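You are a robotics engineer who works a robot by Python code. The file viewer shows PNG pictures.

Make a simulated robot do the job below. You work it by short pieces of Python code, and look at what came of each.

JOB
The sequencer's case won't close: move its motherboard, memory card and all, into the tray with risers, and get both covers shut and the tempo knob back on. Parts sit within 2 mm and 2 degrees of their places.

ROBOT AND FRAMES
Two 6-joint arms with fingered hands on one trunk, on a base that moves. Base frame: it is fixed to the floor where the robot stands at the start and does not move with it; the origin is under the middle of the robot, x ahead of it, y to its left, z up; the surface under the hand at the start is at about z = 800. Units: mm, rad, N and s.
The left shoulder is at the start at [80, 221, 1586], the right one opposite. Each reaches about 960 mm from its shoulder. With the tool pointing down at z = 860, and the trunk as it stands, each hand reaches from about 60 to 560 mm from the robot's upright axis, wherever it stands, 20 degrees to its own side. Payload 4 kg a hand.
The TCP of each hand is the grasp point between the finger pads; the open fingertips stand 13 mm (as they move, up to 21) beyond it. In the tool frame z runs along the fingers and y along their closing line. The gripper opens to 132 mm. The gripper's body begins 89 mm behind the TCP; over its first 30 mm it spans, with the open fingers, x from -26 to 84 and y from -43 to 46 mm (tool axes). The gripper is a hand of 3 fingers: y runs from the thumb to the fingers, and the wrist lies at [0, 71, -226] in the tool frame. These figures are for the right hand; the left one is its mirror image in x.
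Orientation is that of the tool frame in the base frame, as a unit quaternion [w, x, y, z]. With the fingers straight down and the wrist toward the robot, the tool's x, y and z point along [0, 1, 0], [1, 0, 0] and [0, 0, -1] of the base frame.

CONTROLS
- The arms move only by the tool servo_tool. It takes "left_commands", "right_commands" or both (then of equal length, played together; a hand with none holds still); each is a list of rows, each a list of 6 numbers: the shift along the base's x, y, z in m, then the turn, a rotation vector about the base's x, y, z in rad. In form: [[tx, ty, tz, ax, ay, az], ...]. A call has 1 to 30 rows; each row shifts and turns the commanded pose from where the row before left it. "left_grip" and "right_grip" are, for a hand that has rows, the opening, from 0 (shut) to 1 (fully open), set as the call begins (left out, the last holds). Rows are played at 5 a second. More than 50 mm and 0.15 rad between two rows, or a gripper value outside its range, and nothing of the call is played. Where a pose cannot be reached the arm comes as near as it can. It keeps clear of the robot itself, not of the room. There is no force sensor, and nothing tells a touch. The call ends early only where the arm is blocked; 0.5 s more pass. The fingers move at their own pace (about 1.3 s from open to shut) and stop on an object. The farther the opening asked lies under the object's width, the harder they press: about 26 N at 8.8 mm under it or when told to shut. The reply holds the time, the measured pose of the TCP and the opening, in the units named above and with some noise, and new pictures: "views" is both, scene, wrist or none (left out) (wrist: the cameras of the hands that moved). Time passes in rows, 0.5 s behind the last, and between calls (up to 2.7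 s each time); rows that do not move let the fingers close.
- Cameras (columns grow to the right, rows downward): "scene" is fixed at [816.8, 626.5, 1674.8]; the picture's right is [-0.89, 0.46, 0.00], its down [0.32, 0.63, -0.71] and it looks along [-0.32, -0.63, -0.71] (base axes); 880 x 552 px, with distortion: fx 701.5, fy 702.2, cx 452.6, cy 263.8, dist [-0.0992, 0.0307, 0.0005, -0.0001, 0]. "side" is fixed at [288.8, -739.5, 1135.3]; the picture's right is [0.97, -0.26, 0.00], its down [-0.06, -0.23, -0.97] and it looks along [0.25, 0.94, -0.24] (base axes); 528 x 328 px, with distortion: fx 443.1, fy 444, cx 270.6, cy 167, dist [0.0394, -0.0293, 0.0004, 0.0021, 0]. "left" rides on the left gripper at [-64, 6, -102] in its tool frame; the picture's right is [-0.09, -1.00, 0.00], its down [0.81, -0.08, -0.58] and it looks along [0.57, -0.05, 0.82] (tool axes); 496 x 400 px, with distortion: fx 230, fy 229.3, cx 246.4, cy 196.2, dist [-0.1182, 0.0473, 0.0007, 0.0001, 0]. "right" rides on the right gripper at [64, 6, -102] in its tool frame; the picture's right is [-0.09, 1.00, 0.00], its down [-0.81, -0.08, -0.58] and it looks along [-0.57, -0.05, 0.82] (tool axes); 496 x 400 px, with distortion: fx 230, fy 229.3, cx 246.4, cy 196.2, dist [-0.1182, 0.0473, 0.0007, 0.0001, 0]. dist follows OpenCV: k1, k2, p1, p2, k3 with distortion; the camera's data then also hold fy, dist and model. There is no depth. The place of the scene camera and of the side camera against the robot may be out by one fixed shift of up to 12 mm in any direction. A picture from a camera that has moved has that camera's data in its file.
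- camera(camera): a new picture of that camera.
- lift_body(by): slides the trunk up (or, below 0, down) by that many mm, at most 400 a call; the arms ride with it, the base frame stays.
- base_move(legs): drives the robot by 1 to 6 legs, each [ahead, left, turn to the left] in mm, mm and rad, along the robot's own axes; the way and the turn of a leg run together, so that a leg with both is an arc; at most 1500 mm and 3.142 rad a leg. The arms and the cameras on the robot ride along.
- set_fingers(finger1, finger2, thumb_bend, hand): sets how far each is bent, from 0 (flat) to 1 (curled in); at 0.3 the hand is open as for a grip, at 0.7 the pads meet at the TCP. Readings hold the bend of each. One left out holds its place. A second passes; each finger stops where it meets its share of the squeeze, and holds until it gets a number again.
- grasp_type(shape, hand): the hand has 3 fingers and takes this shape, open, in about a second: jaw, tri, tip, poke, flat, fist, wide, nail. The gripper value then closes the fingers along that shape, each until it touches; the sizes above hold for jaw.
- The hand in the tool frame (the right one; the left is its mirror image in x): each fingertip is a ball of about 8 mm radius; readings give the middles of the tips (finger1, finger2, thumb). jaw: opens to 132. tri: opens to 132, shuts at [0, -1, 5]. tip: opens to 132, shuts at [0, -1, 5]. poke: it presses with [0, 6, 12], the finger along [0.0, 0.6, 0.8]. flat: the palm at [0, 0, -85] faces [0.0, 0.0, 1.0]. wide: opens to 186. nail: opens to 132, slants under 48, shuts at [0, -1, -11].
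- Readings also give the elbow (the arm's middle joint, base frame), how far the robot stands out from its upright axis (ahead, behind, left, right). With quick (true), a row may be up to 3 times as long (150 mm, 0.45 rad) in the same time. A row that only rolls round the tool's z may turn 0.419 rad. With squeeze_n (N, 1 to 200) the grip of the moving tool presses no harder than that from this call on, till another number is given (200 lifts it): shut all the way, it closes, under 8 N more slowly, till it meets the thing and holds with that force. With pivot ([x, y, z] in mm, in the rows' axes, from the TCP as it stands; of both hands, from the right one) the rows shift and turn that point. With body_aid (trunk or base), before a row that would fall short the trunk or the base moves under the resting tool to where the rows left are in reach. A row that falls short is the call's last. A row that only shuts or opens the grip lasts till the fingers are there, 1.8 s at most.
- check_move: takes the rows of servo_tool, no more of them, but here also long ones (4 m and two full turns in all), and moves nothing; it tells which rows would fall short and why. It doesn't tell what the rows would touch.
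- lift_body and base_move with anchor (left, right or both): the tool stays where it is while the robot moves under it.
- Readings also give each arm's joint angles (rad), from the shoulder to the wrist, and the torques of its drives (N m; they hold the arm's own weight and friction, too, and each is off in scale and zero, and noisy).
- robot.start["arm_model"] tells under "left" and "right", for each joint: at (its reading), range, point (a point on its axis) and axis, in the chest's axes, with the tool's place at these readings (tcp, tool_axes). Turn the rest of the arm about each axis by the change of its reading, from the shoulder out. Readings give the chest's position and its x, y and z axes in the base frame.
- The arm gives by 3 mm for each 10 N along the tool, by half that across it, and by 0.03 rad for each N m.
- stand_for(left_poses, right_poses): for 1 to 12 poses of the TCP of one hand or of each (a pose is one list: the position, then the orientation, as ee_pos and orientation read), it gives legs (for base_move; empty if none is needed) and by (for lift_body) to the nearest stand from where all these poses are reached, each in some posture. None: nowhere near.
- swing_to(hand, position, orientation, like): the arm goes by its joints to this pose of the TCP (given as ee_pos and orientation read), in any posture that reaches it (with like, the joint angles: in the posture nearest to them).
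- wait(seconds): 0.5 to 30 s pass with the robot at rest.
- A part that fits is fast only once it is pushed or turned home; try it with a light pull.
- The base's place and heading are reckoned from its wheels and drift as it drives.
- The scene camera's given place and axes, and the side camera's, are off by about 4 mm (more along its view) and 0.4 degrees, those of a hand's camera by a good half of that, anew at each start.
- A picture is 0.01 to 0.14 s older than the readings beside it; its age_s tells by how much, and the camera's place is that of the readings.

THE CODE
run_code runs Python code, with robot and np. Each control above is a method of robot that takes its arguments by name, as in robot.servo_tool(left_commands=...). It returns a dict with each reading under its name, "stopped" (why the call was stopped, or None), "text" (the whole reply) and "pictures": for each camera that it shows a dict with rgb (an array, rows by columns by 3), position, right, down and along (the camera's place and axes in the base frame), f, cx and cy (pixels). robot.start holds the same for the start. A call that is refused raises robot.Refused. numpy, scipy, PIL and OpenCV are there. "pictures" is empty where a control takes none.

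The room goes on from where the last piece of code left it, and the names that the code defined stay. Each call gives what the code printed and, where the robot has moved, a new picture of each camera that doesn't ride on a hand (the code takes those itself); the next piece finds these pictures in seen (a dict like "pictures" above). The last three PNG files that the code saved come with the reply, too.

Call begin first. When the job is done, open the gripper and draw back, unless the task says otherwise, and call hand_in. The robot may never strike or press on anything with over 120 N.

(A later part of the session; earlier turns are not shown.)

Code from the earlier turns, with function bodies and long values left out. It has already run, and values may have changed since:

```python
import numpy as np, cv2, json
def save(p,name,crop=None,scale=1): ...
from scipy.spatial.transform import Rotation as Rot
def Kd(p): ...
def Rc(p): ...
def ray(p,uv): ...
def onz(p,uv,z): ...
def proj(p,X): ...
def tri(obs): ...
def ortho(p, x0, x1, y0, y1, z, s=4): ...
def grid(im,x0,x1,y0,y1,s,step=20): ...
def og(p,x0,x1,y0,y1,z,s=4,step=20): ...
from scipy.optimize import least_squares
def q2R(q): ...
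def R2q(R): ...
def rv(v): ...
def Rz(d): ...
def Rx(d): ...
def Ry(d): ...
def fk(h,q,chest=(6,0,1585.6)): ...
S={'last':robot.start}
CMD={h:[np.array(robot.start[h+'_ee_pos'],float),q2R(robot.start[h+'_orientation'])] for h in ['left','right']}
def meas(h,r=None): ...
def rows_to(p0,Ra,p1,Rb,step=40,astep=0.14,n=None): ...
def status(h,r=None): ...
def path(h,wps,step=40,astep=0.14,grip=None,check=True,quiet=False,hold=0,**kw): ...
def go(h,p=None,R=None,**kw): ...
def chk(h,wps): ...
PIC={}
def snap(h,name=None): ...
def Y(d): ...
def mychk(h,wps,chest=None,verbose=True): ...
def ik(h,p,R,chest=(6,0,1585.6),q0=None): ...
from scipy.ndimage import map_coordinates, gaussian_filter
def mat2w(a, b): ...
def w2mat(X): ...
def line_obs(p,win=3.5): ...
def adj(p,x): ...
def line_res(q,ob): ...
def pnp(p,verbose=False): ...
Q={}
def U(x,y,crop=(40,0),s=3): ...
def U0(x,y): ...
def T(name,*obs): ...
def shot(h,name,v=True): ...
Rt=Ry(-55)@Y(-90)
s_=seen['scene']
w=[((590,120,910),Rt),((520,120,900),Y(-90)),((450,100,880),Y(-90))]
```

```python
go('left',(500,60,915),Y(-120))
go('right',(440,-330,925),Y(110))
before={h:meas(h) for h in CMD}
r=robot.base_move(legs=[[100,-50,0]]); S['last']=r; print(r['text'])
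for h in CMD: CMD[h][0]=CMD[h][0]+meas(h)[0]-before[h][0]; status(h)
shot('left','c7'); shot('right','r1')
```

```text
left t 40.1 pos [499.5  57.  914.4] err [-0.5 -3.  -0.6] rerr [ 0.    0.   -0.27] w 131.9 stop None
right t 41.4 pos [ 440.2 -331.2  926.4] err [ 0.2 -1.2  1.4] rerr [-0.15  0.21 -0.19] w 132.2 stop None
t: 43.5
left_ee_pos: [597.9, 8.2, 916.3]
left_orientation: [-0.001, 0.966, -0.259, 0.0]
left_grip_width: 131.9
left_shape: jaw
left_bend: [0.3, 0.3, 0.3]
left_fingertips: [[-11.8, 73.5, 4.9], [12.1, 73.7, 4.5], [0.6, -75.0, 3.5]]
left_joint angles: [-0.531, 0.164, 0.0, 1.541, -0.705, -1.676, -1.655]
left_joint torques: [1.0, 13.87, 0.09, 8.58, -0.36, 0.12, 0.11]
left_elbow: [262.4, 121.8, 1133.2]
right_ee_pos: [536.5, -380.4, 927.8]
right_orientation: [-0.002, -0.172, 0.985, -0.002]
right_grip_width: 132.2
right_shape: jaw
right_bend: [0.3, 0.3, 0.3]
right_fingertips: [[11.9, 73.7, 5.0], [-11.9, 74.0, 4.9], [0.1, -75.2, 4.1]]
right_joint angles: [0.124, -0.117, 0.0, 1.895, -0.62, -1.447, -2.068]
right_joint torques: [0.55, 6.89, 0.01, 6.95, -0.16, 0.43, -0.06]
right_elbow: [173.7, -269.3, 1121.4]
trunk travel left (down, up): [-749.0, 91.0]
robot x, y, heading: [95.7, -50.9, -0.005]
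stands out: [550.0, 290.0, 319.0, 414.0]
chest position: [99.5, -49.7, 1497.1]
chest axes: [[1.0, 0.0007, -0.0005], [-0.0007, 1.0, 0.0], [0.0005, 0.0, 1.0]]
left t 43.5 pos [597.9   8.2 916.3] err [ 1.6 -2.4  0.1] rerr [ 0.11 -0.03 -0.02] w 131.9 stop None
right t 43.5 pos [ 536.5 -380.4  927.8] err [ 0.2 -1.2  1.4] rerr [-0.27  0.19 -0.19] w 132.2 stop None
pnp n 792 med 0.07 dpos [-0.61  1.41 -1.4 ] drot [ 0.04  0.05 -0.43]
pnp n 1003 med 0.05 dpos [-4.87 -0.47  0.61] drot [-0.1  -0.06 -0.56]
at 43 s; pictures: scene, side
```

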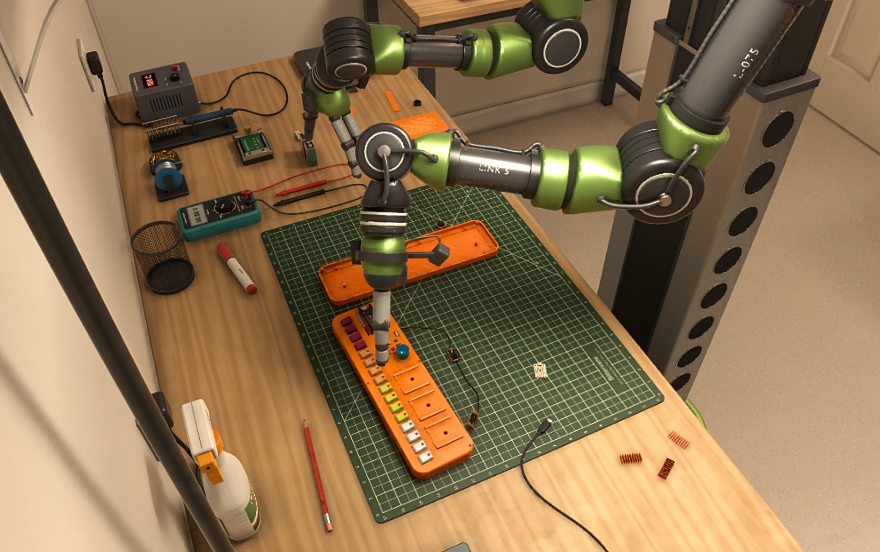

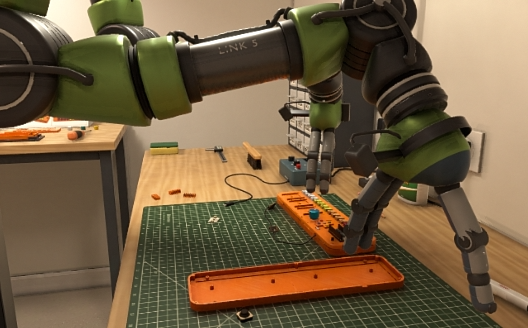

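```python
def snap(h,name=None):
    r=robot.servo_tool(**{h+'_commands':[[0.]*6]},views='wrist'); S['last']=r
    p=r['pictures'][h]; p['tcp']=meas(h,r); p['hand']=h; p['tips']=np.array(r[h+'_fingertips']); p['epoch']=1
    if name: PIC[name]=p
    return p
go('right',(500,-480,930),Y(110))
views=[((560,-60,890),Y(-150)),((560,-170,875),Y(-150)),((590,-170,870),Y(-100)),((500,-170,870),Y(-115)),((420,-170,870),Y(-130)),((400,-130,875),Y(-190)),((480,-130,875),Ry(20)@Y(-190)),((480,-150,880),Rx(-25)@Y(-170)),((480,-100,890),Rx(20)@Y(-170))]
for i,(p,R) in enumerate(views):
    if mychk('left',[(p,R)])<1:
        go('left',p,R,quiet=True); q=shot('left','k%d'%i)
        tp,tR=q['tcp']; print('   mount',np.round(tR.T@(q['raw']['position']-tp),2))
save(Q['k2'],'a.png',None,2.5); save(Q['k4'],'b.png',None,2.5)
```

```text
right t 44.6 pos [ 501.7 -481.4  929.2] err [ 1.7 -1.4 -0.8] rerr [-0.15  0.21 -0.19] w 132.2 stop None
[560. -60. 890.] err 0.0 margin 0.43 [-0.68  0.09  0.    1.55 -0.65 -1.4  -1.9 ]
pnp n 889 med 0.07 dpos [ 1.42  0.71 -1.27] drot [ 0.05 -0.08 -0.31]
   mount [ -63.96    7.27 -101.48]
[ 560. -170.  875.] err 0.0 margin 0.59 [-0.86  0.32  0.    1.21 -0.69 -1.42 -1.69]
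pnp n 939 med 0.06 dpos [-0.11  1.   -0.07] drot [-0.11 -0.09 -0.42]
   mount [ -64.47    5.03 -100.47]
[ 590. -170.  870.] err 0.0 margin 0.26 [-0.8   0.62  0.    0.71 -0.56 -1.75 -0.93]
pnp n 926 med 0.08 dpos [-0.73  0.07 -0.67] drot [-0.03  0.1  -0.43]
   mount [ -64.46    5.83 -101.06]
[ 500. -170.  870.] err 0.0 margin 0.17 [-0.94  0.33  0.    1.17 -0.62 -1.83 -1.13]
pnp n 1167 med 0.06 dpos [ 0.32 -0.38 -1.64] drot [ 0.02 -0.03 -0.37]
   mount [ -66.16    4.22 -102.12]
[ 420. -170.  870.] err 0.0 margin 0.17 [-1.1   0.16  0.    1.41 -0.65 -1.83 -1.25]
pnp n 1239 med 0.06 dpos [-1.91  1.11  0.21] drot [-0.01  0.06 -0.42]
   mount [ -62.82    5.56 -101.06]
[ 400. -130.  875.] err 0.0 margin 0.29 [-1.08 -0.15  0.    1.78 -0.57 -1.21 -2.15]
pnp n 1287 med 0.08 dpos [-0.33  0.62 -0.58] drot [ 0.03 -0.06 -0.36]
   mount [ -64.42    6.75 -101.5 ]
[ 480. -130.  875.] err 0.0 margin 0.46 [-0.74  0.12  0.    1.51 -0.14 -1.3  -2.54]
pnp n 1103 med 0.08 dpos [-0.31  1.57  0.07] drot [ 0.05 -0.02 -0.36]
   mount [ -63.72    4.61 -101.01]
[ 480. -150.  880.] err 0.0 margin 0.63 [-0.79 -0.13  0.    1.72 -0.37 -0.94 -1.91]
pnp n 654 med 0.08 dpos [-0.02  0.22 -0.97] drot [-0.02 -0.1  -0.33]
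   mount [ -65.03    5.39 -102.05]
[ 480. -100.  890.] err 0.0 margin 0.47 [-0.99  0.13  0.    1.46 -0.82 -1.54 -2.1 ]
pnp n 1716 med 0.08 dpos [-0.57  1.34 -0.86] drot [ 0.18 -0.08 -0.39]
   mount [ -62.9     5.15 -101.23]
at 61 s; pictures: scene, side, a.png, b.png
```

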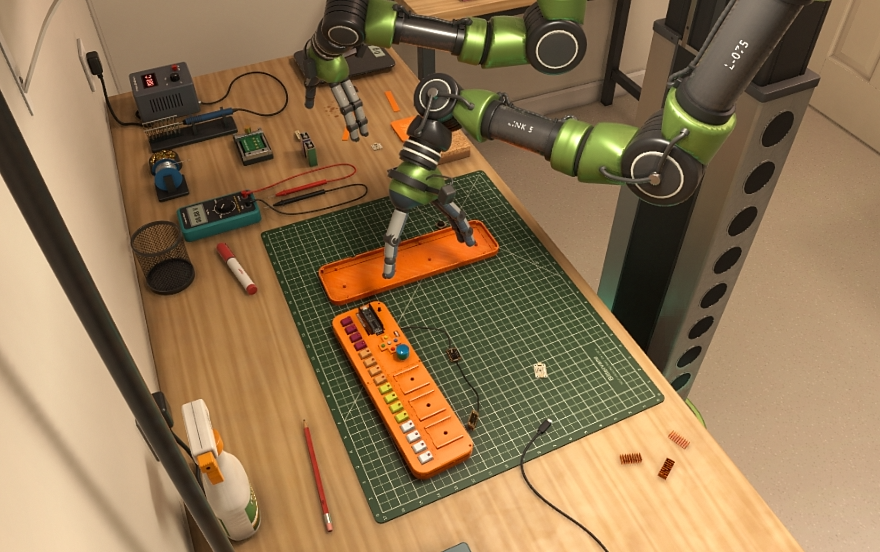

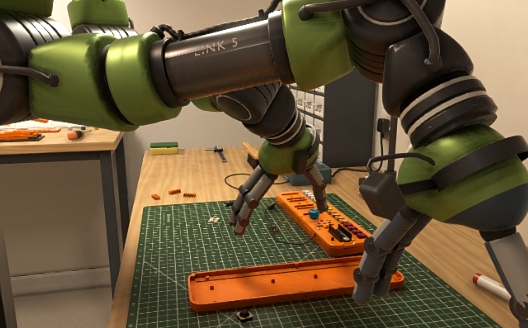

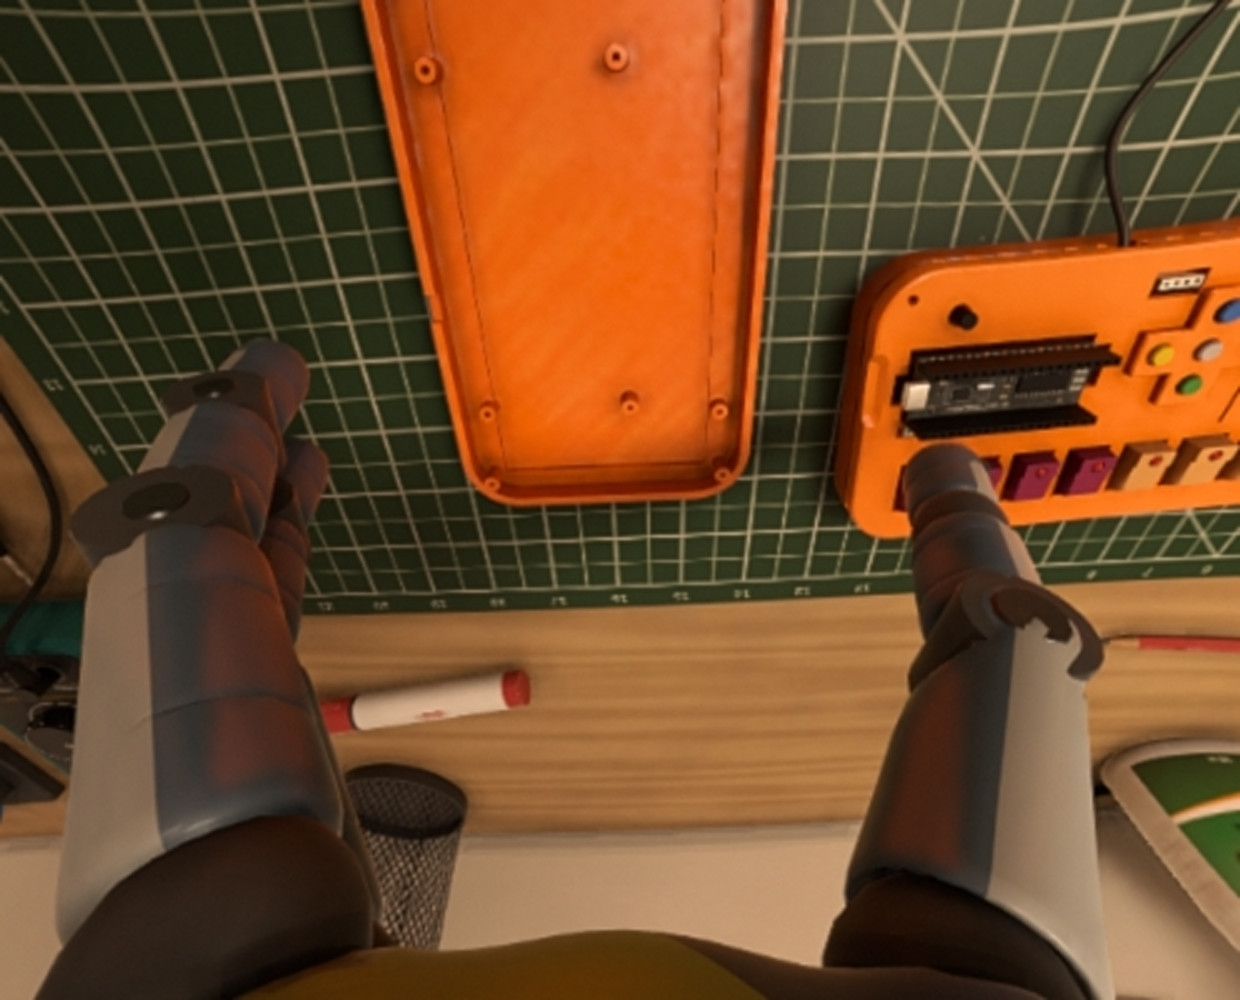

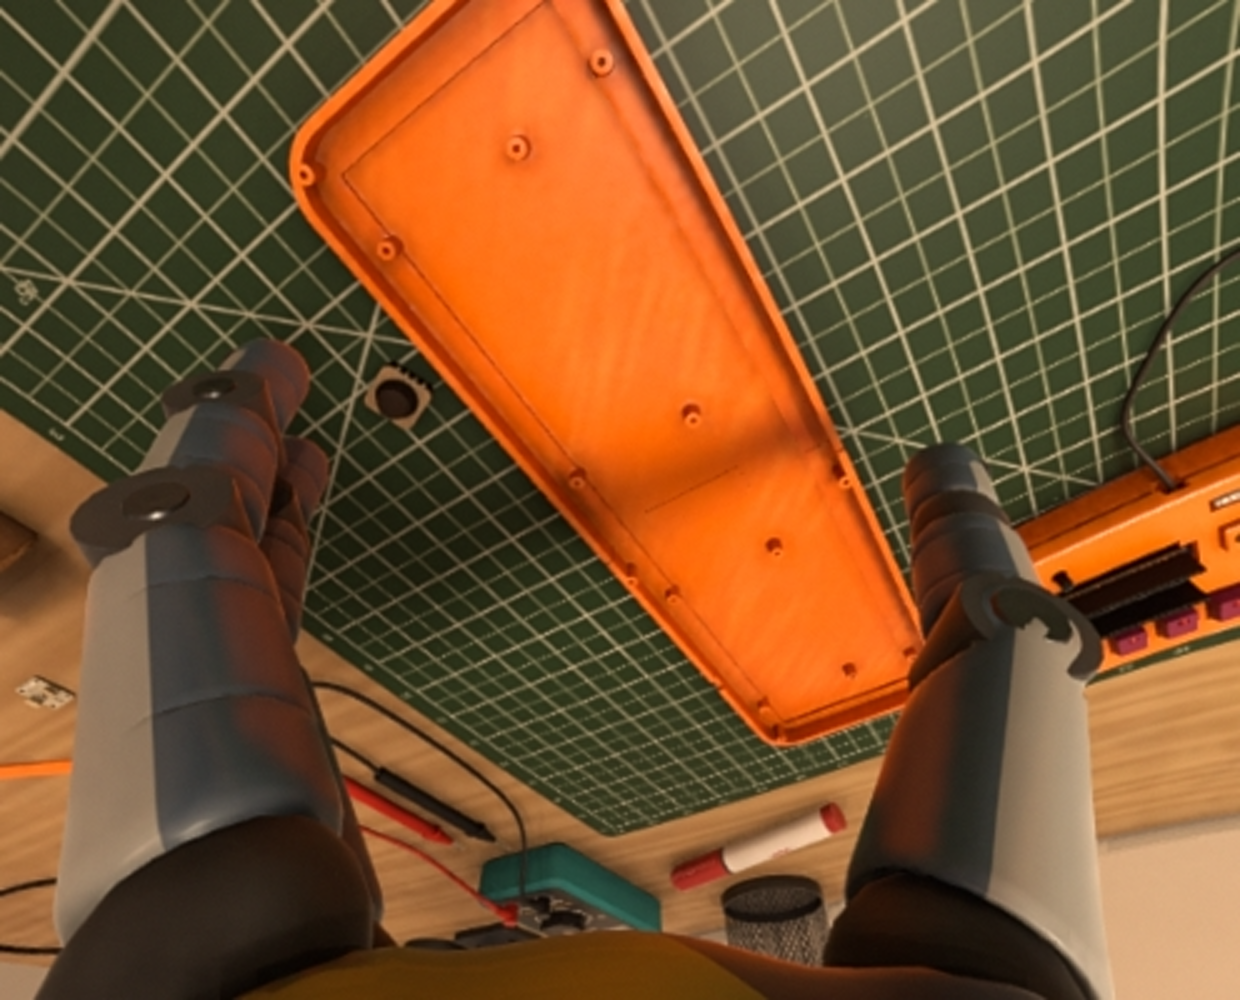

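```python
MOUNT={}; G=dict(t=np.zeros(3),R=np.eye(3)); GC=np.array([500,0,850.])
def nominal(h):
    s=1 if h=='right' else -1
    M=np.array([[-0.09,1.0*s,0],[-0.81*s,-0.08,-0.58],[-0.57*s,-0.05,0.82]])
    if h=='left': M[0]=[-0.09,-1,0]
    u,_,vt=np.linalg.svd(M); return np.array([64.*s,6,-102]),u@vt
def calib(keys,hands):
    def unpack(x):
        out={}
        for i,h in enumerate(hands):
            t,M=nominal(h); out[h]=(t+x[6+6*i:9+6*i],M@rv(x[9+6*i:12+6*i]).T)
        return x[:3],rv(x[3:6]),out
    def res(x,full=False):
        gt,gR,m=unpack(x); o=[]
        for k in keys:
            q=Q[k]; tp,tR=q['tcp']; t,M=m[q['hand']]
            tp=gR@(tp-GC)+GC+gt; tR=gR@tR
            Rt=Rc(q).T@M; pt=q['position']-Rt@t
            o.append(np.r_[pt-tp,200*Rot.from_matrix(Rt@tR.T).as_rotvec()])
        if full: return np.array(o)
        return np.r_[np.ravel(o),np.concatenate([x[6+6*i:9+6*i]*0.15 for i in range(len(hands))])]
    s=least_squares(res,np.zeros(6+6*len(hands)))
    gt,gR,m=unpack(s.x); G['t'],G['R']=gt,gR; MOUNT.update(m)
    print('G',np.round(gt,2),np.round(np.degrees(s.x[3:6]),2))
    for i,h in enumerate(hands): print(h,np.round(m[h][0],2),np.round(np.degrees(s.x[9+6*i:12+6*i]),2))
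    for k,r in zip(keys,res(s.x,True)): print(k,np.round(r,2))
go('left',(520,200,915),Y(-130))
views=[((500,-260,900),Y(110)),((500,-200,875),Y(150)),((520,-230,875),Y(100)),((480,-200,875),Y(175)),((480,-200,885),Ry(20)@Y(170)),((480,-200,885),Rx(25)@Y(160)),((480,-200,890),Rx(-20)@Y(160)),((480,-50,880),Y(190)),((560,-50,880),Y(120))]
for i,(p,R) in enumerate(views):
    if mychk('right',[(p,R)])<1:
        go('right',p,R,quiet=True); q=shot('right','m%d'%i)
CK=[k for k in Q if k[0] in 'km']
calib(CK,['left','right'])
```

```text
left t 64.1 pos [522.  197.3 914.7] err [ 2.  -2.7 -0.3] rerr [-0.08 -0.22 -0.24] w 131.9 stop None
[ 500. -260.  900.] err 0.0 margin 0.40 [-0.26 -0.19  0.    1.88 -0.69 -1.6  -1.72]
pnp n 1380 med 0.08 dpos [-3.57  0.24  0.76] drot [ 0.    0.07 -0.38]
[ 500. -200.  875.] err 0.0 margin 0.54 [-0.38 -0.26  0.    1.87 -0.57 -1.2  -2.13]
pnp n 1477 med 0.06 dpos [-3.02 -1.99  1.18] drot [-0.15  0.13 -0.49]
[ 520. -230.  875.] err 0.0 margin 0.30 [-0.32 -0.08  0.    1.7  -0.7  -1.71 -1.49]
pnp n 1310 med 0.07 dpos [-3.9   0.83  0.14] drot [-0.02  0.11 -0.49]
[ 480. -200.  875.] err 0.0 margin 0.37 [-0.32 -0.36  0.    1.95 -0.32 -0.96 -2.64]
pnp n 1454 med 0.08 dpos [-1.57 -2.1  -0.36] drot [-0.09 -0.06 -0.51]
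[ 480. -200.  885.] err 0.0 margin 0.28 [-0.26 -0.15  0.    1.83 -0.2  -1.38 -2.72]
pnp n 1294 med 0.08 dpos [-1.58 -2.44  1.28] drot [-0.18 -0.09 -0.48]
[ 480. -200.  885.] err 0.0 margin 0.29 [ 0.01 -0.38  0.    1.96  0.16 -0.93 -2.71]
pnp n 840 med 0.06 dpos [-2.12 -2.2  -0.41] drot [-0.09  0.03 -0.49]
[ 480. -200.  890.] err 0.0 margin 0.50 [-0.62 -0.23  0.    1.83 -0.84 -1.37 -2.21]
pnp n 2231 med 0.06 dpos [-1.68 -1.83  2.86] drot [-0.18  0.   -0.49]
[480. -50. 880.] err 0.0 margin 0.51 [-0.73 -0.18  0.    1.81 -0.4  -1.05 -2.49]
pnp n 1839 med 0.09 dpos [-0.81 -3.35 -0.28] drot [-0.14 -0.1  -0.44]
[560. -50. 880.] err 0.0 margin 0.32 [-0.68  0.18  0.    1.41 -0.69 -1.69 -1.47]
pnp n 1046 med 0.06 dpos [-2.74 -1.26  0.47] drot [-0.03  0.09 -0.53]
G [ 0.51  0.48 -0.95] [ 0.01  0.01 -0.38]
left [ -64.35    5.82 -101.59] [ 0.2  -0.05 -0.05]
right [  66.27    6.69 -102.71] [0.17 0.17 0.21]
k0 [-0.18 -0.87 -0.34 -0.52  0.27  0.21]
k1 [ 0.65  0.96 -0.14 -0.49  0.37  0.13]
k2 [-0.26 -0.07 -0.22  0.22  0.02  0.03]
k3 [-0.23  0.99 -0.17  0.01  0.14 -0.02]
k4 [-0.15 -1.06  0.69  0.01 -0.16 -0.23]
k5 [-1.2  -0.14  0.23  0.13 -0.35 -0.21]
k6 [ 0.25  0.61  0.08  0.29  0.24 -0.24]
k7 [ 0.44  0.34  0.24 -0.28 -0.07  0.58]
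k8 [ 0.46 -0.27 -0.7   0.4  -0.3  -0.42]
m0 [-0.13 -0.34 -0.7   0.26 -0.14  0.03]
m1 [-0.33  0.77 -0.11 -0.5  -0.11 -0.29]
m2 [ 1.47 -0.37  1.09 -0.02 -0.38 -0.17]
m3 [ 0.22 -0.46 -0.59 -0.16  0.18  0.07]
m4 [-0.83  0.2  -0.72 -0.2   0.17  0.17]
m5 [-0.96  0.05 -0.81  0.01 -0.03  0.07]
m6 [-0.12 -0.3   0.73 -0.09  0.1   0.22]
m7 [ 0.89 -0.11  0.93  0.07  0.1  -0.16]
m8 [ 0.02  0.07  0.52 -0.02 -0.29  0.1 ]
at 84 s; pictures: scene, side
```

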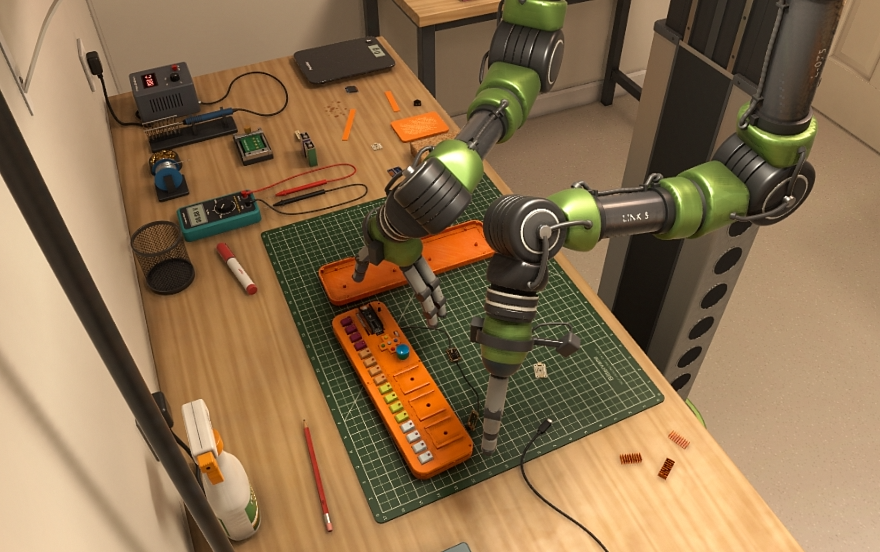

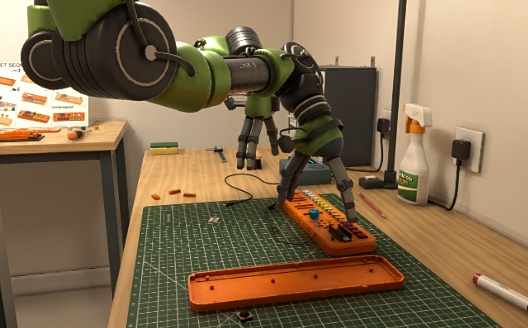

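```python
def toolW(q):
    t,M=MOUNT[q['hand']]; Rt=Rc(q).T@M; return q['position']-Rt@t,Rt
def W2B(p,R): return G['R'].T@(np.array(p,float)-GC-G['t'])+GC, G['R'].T@R
def B2W(p,R): return G['R']@(np.array(p,float)-GC)+GC+G['t'], G['R']@R
def camfromtool(p,tp,tR):
    t,M=MOUNT[p['hand']]; q=dict(p); q['position']=tp+tR@t; q['right'],q['down'],q['along']=M@tR.T; return q
def shot(h,name=None,v=False):
    p=snap(h,name); p0=camfromtool(p,*B2W(*p['tcp']))
    try:
        q=pnp(p0,v)
        if len(q['ob'][0])<60: raise ValueError
        q['ok']=True
    except Exception as e:
        q=p0; q['ok']=False; print('no grid fit')
    if name: Q[name]=q
    return q
ims=[og(Q[k],310,660,-250,-110,817,3,20) for k in ['k4','k3','k2']]
save(np.hstack(ims),'a.png')
```

```text
at 84 s; pictures: a.png
```

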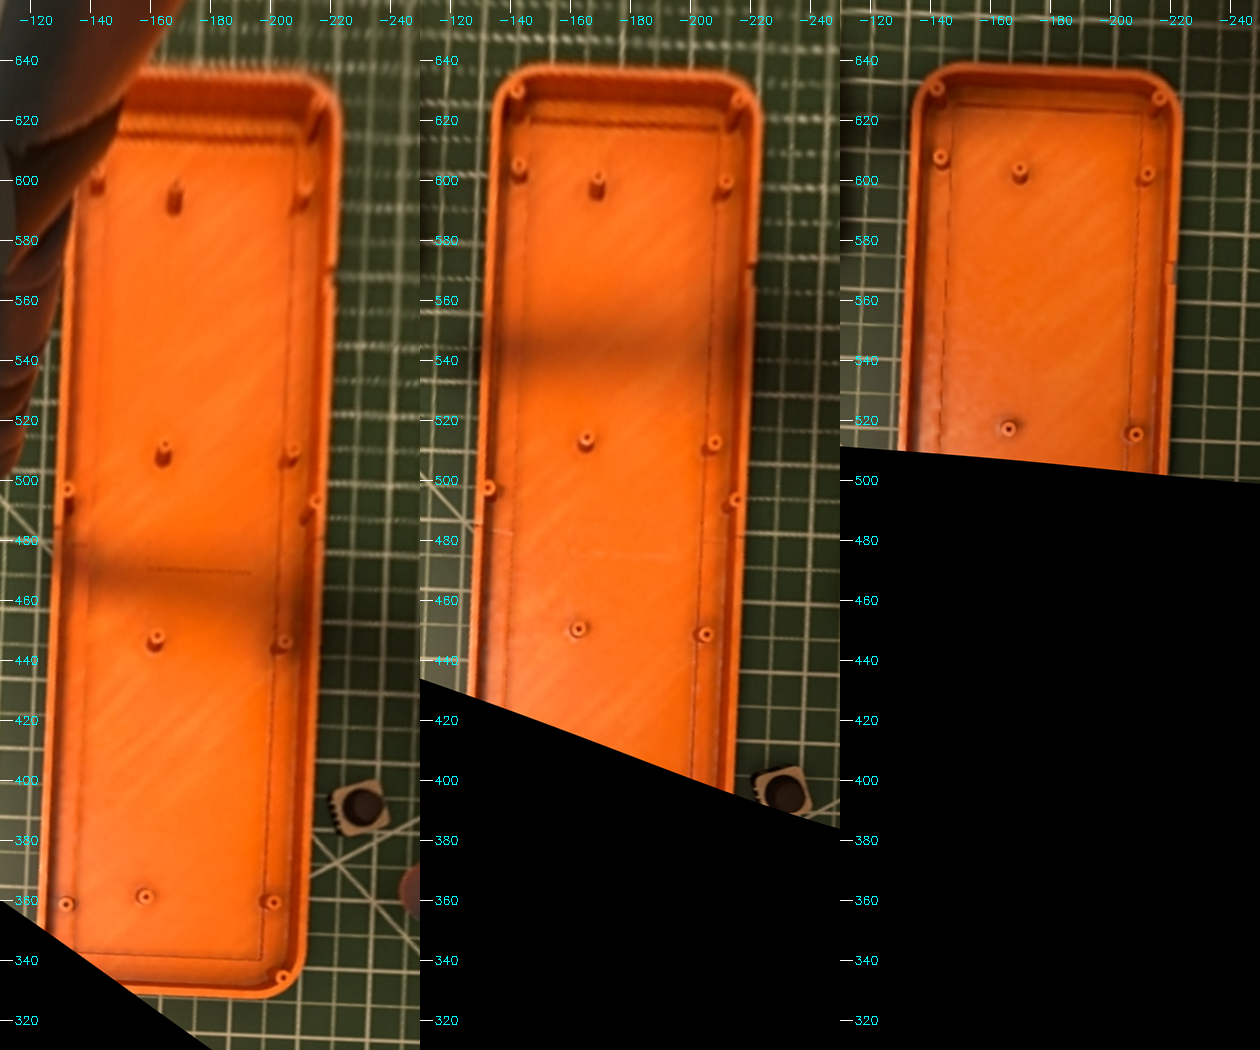

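```python
def patch(q,X,r=3.,s=6):
    return ortho(q,X[0]-r,X[0]+r,X[1]-r,X[1]+r,X[2],s).astype('f4')
def darkspot(q,X,r=2.0,sig=0.55):
    s=8; im=patch(q,X,r+2,s).sum(2)
    d=gaussian_filter(im,sig*s)-gaussian_filter(im,sig*s*1.8)
    m=2*s; sub=d[m:-m,m:-m]; i,j=np.unravel_index(sub.argmin(),sub.shape)
    return np.array([X[0]+r-(i+.5)/s,X[1]+r-(j+.5)/s,X[2]]),-sub.min()
def refine(X,keys,r=2.0,sig=0.55,maxd=210,name=''):
    X=np.array(X,float)
    for it in range(3):
        obs=[]
        for k in keys:
            q=Q[k]; uv=proj(q,X)[0]; c=(X-q['position'])@Rc(q).T
            if c[2]<20 or np.linalg.norm(c)>maxd or np.hypot(c[0],c[1])>1.5*c[2] or not(6<uv[0]<490 and 6<uv[1]<394): continue
            col=q['rgb'][int(uv[1])-3:int(uv[1])+4,int(uv[0])-3:int(uv[0])+4].reshape(-1,3).mean(0)
            if col[0]<1.6*col[2]+40: continue
            Xs,a=darkspot(q,X,r,sig)
            if a>3: obs.append((q,proj(q,Xs)[0]))
        if len(obs)<2: print(name,'few',len(obs)); return X
        while True:
            Xn,e=tri(obs); e=np.linalg.norm(e,axis=1)
            if e.max()>0.6 and len(obs)>2: obs.pop(e.argmax())
            else: break
        X=Xn; r=min(r,1.3)
    print(name,np.round(X,2),len(obs),'%.2f'%e.max()); return X
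LK=['s1','s3','c6']+['k%d'%i for i in range(9)]
BOSS=[refine(x,LK,name='boss') for x in [(630.5,-142.5,817),(627.3,-216.3,817),(497.4,-132.6,817),(493.4,-215.6,817),(334.4,-204.2,817)]]
RIS=[refine(x,LK,name='riser') for x in [(611.5,-143.7,811),(607.5,-170.3,811),(605.5,-213.5,811),(517,-166.5,811),(515,-209,811),(451,-163.5,811),(449,-206,811),(361,-159.5,811),(359,-202,811),(358.5,-132,811)]]
SK=['s0','s1','s2','s3','l1','c6','c7','k0','k1','k2']
HOLE=[refine(x,SK,name='cover hole',sig=0.8) for x in [(575,-94.2,824),(566.9,40.3,824),(650.5,41.7,824),(571,201,824)]]
```

```text
boss [ 631.31 -142.1   816.14] 3 0.14
boss few 1
boss [ 497.76 -132.47  816.01] 9 0.22
boss [ 493.72 -216.3   816.03] 2 0.00
boss few 1
riser [ 610.39 -142.8   812.24] 4 0.30
riser [ 606.53 -170.07  812.17] 4 0.14
riser [ 604.58 -213.96  812.27] 2 0.10
riser [ 516.59 -166.23  812.17] 5 0.00
riser [ 514.7  -210.12  812.37] 3 0.32
riser [ 450.7  -163.36  812.15] 7 0.36
riser [ 450.53 -208.67  808.26] 3 0.45
riser [ 360.77 -159.62  812.08] 3 0.28
riser few 1
riser [ 358.1  -131.95  812.05] 3 0.28
cover hole [575.1  -94.13 824.06] 6 0.30
cover hole [566.72  40.16 824.86] 4 0.10
cover hole [650.7   41.43 823.53] 2 0.00
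cover hole few 0
at 84 s; pictures: none, as the robot has not moved
```

```python
go('right',(520,-100,900),Y(160))
def grip(h,g,n=1,**kw):
    r=robot.servo_tool(**{h+'_commands':[[0.]*6]*n,h+'_grip':float(g)},**kw); S['last']=r
    print(h,'g %.2f'%g,'w',r[h+'_grip_width'],r[h+'_fingertips'],r[h+'_bend'],r['stopped']); return r
def shape(h,s):
    r=robot.grasp_type(shape=s,hand=h); S['last']=r; print(h,s,r[h+'_grip_width'],r[h+'_fingertips'],r[h+'_bend'])
ims=[]
for g in (0.8,0.68,0.5,0.3,0.15,0.05):
    grip('right',g)
    if g in(0.68,0.15): ims.append(snap('right')['rgb']); ims.append(robot.camera(camera='side')['pictures']['side']['rgb'])
for s in ('tri','tip'):
    shape('right',s)
    for g in (0.3,0.15): grip('right',g)
    ims.append(snap('right')['rgb']); ims.append(robot.camera(camera='side')['pictures']['side']['rgb'])
shape('left','poke')
save(np.vstack([np.hstack([ims[0],ims[2]]),np.hstack([ims[4],ims[6]])]),'a.png',None,1.3)
save(np.vstack([np.hstack([ims[1][60:260,180:380],ims[3][60:260,180:380]]),np.hstack([ims[5][60:260,180:380],ims[7][60:260,180:380]])]),'b.png',None,3)
save(snap('left'),'c.png',None,2)
```

```text
right t 85.2 pos [520.  -99.8 899.9] err [ 0.   0.2 -0.1] rerr [-0.16  0.03 -0.2 ] w 132.2 stop None
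right g 0.80 w 104.0 [[11.6, 59.2, 4.3], [-12.2, 60.0, 4.4], [0.4, -60.6, 3.7]] [0.38, 0.38, 0.39] None
right g 0.68 w 91.7 [[12.8, 52.7, 5.4], [-12.2, 52.8, 5.4], [0.4, -54.2, 5.7]] [0.43, 0.43, 0.42] None
right g 0.50 w 64.4 [[11.8, 40.8, 4.9], [-12.0, 40.2, 4.4], [-0.5, -41.4, 3.6]] [0.5, 0.5, 0.5] None
right g 0.30 w 40.4 [[11.4, 28.2, 5.2], [-12.2, 28.1, 4.8], [-0.6, -29.0, 4.0]] [0.58, 0.58, 0.58] None
right g 0.15 w 20.5 [[12.5, 17.2, 5.3], [-11.7, 17.1, 5.1], [-0.7, -18.0, 4.5]] [0.64, 0.64, 0.64] None
right g 0.05 w 5.4 [[12.9, 10.5, 5.3], [-12.2, 11.2, 6.7], [0.0, -12.2, 4.3]] [0.68, 0.68, 0.68] None
right tri 130.4 [[12.8, 71.5, 5.9], [-12.0, 72.3, 5.9], [-0.2, -74.1, 4.4]] [0.31, 0.31, 0.31]
right g 0.30 w 37.8 [[12.0, 27.1, 4.9], [-11.1, 27.4, 4.5], [0.1, -27.8, 3.7]] [0.58, 0.58, 0.59] None
right g 0.15 w 19.5 [[12.2, 17.1, 5.1], [-12.6, 17.4, 4.9], [-0.2, -18.8, 4.2]] [0.64, 0.64, 0.64] None
right tip 131.7 [[11.9, 71.7, 5.9], [-11.3, 72.5, 6.1], [0.5, -73.6, 4.9]] [0.31, 0.31, 0.3]
right g 0.30 w 37.3 [[12.0, 26.3, 4.8], [-12.2, 26.0, 5.4], [0.6, -27.0, 4.8]] [0.58, 0.58, 0.59] None
right g 0.15 w 19.8 [[12.0, 18.1, 4.7], [-12.4, 18.0, 5.1], [0.6, -19.7, 3.8]] [0.64, 0.64, 0.64] None
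left poke 0.0 [[-11.4, 12.8, -21.5], [11.8, 11.4, -20.4], [-0.2, 25.9, -11.6]] [0.75, 0.75, 0.71]
at 105 s; pictures: scene, side, a.png, b.png, c.png
```

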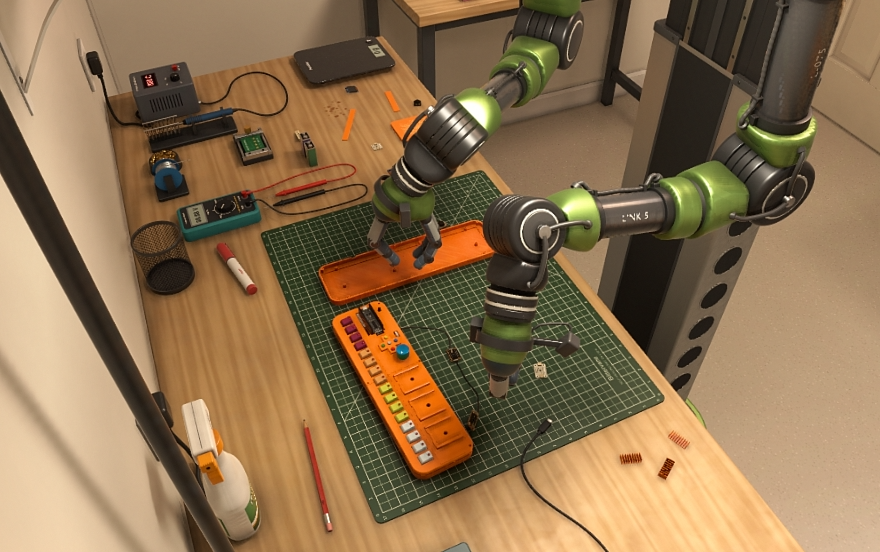

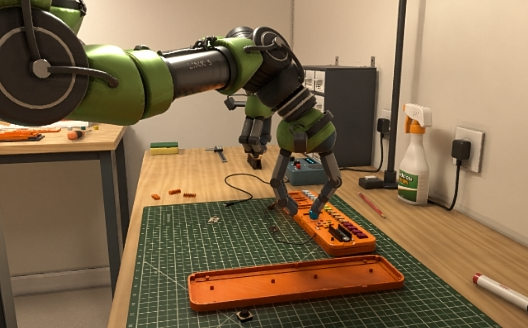

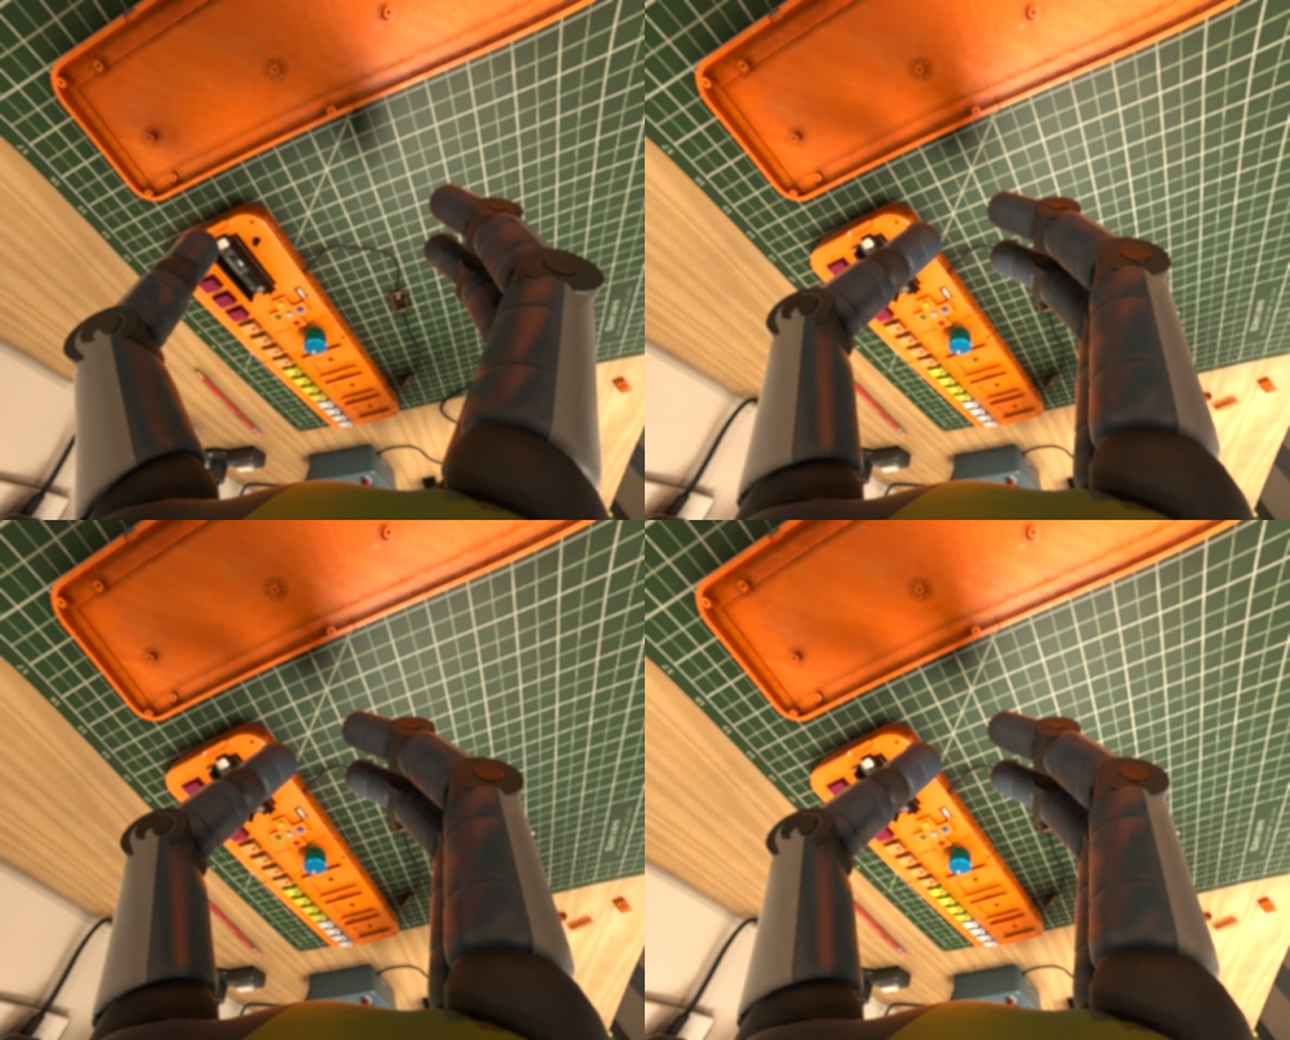

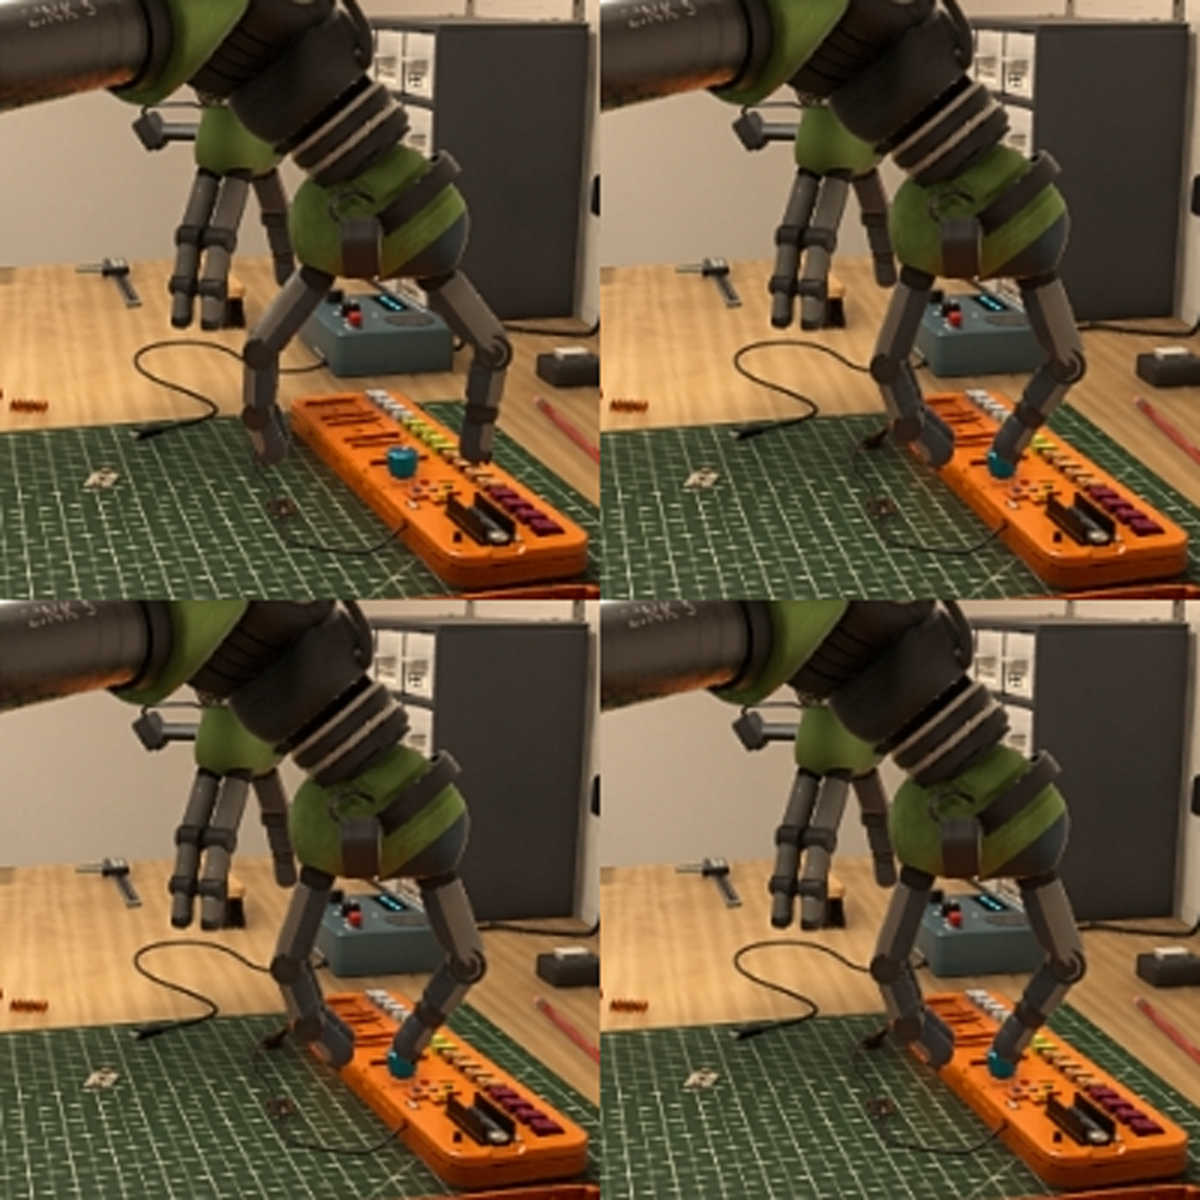

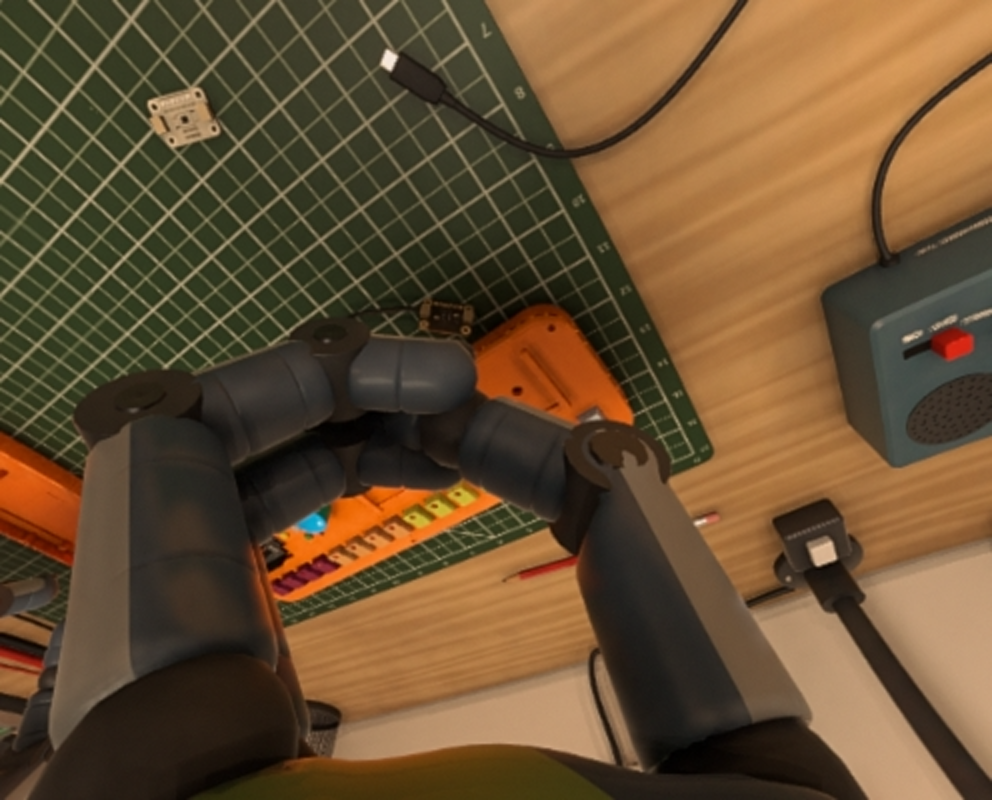

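```python
r=robot.wait(seconds=1); S['last']=r; print(r['left_fingertips'])
shape('left','jaw'); shape('right','jaw')
go('right',(500,-250,910),Y(140))
for i,(p,R) in enumerate([((590,-30,880),Y(-175)),((620,25,875),Y(-110)),((590,130,875),Y(-150)),((640,150,875),Y(-95))]):
    if mychk('left',[(p,R)])<1:
        go('left',p,R,quiet=True); q=shot('left','n%d'%i,True)
save(np.hstack([og(Q[k],560,610,-5,45,840,10,10) for k in ['n0','n1']]),'a.png')
save(np.vstack([og(Q['n1'],550,670,-110,210,824,4,20),og(Q['n3'],550,670,-110,210,824,4,20)]),'b.png')
```

```text
[[-11.7, 12.6, -21.9], [12.3, 13.0, -22.3], [-0.8, 26.5, -13.2]]
left jaw 127.7 [[-12.1, 66.4, 5.9], [12.0, 66.9, 5.7], [-0.4, -69.3, 5.7]] [0.34, 0.34, 0.31]
right jaw 131.2 [[12.6, 71.4, 6.4], [-12.3, 71.7, 6.3], [0.4, -73.3, 5.4]] [0.31, 0.31, 0.3]
right t 109.7 pos [ 501.8 -249.1  907.8] err [ 1.8  0.9 -2.2] rerr [-0.41  0.06 -0.1 ] w 131.4 stop None
[590. -30. 880.] err 0.0 margin 0.59 [-0.54  0.05  0.    1.57 -0.44 -1.07 -2.41]
pnp n 818 med 0.07 dpos [ 0.74 -0.27  0.34] drot [ 0.    0.02 -0.09]
[620.  25. 875.] err 0.0 margin 0.37 [-0.47  0.25  0.    1.31 -0.69 -1.64 -1.47]
pnp n 441 med 0.07 dpos [-1.39 -0.32  0.22] drot [-0.1   0.09 -0.05]
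[590. 130. 875.] err 0.0 margin 0.53 [-0.21 -0.06  0.    1.68 -0.5  -1.12 -2.3 ]
pnp n 775 med 0.06 dpos [-1.4  -0.49 -0.26] drot [0.06 0.01 0.08]
[640. 150. 875.] err 0.0 margin 0.37 [-0.19  0.23  0.    1.33 -0.69 -1.63 -1.48]
pnp n 286 med 0.08 dpos [ 0.16 -0.98  0.34] drot [-0.18  0.08 -0.02]
at 119 s; pictures: scene, side, a.png, b.png
```

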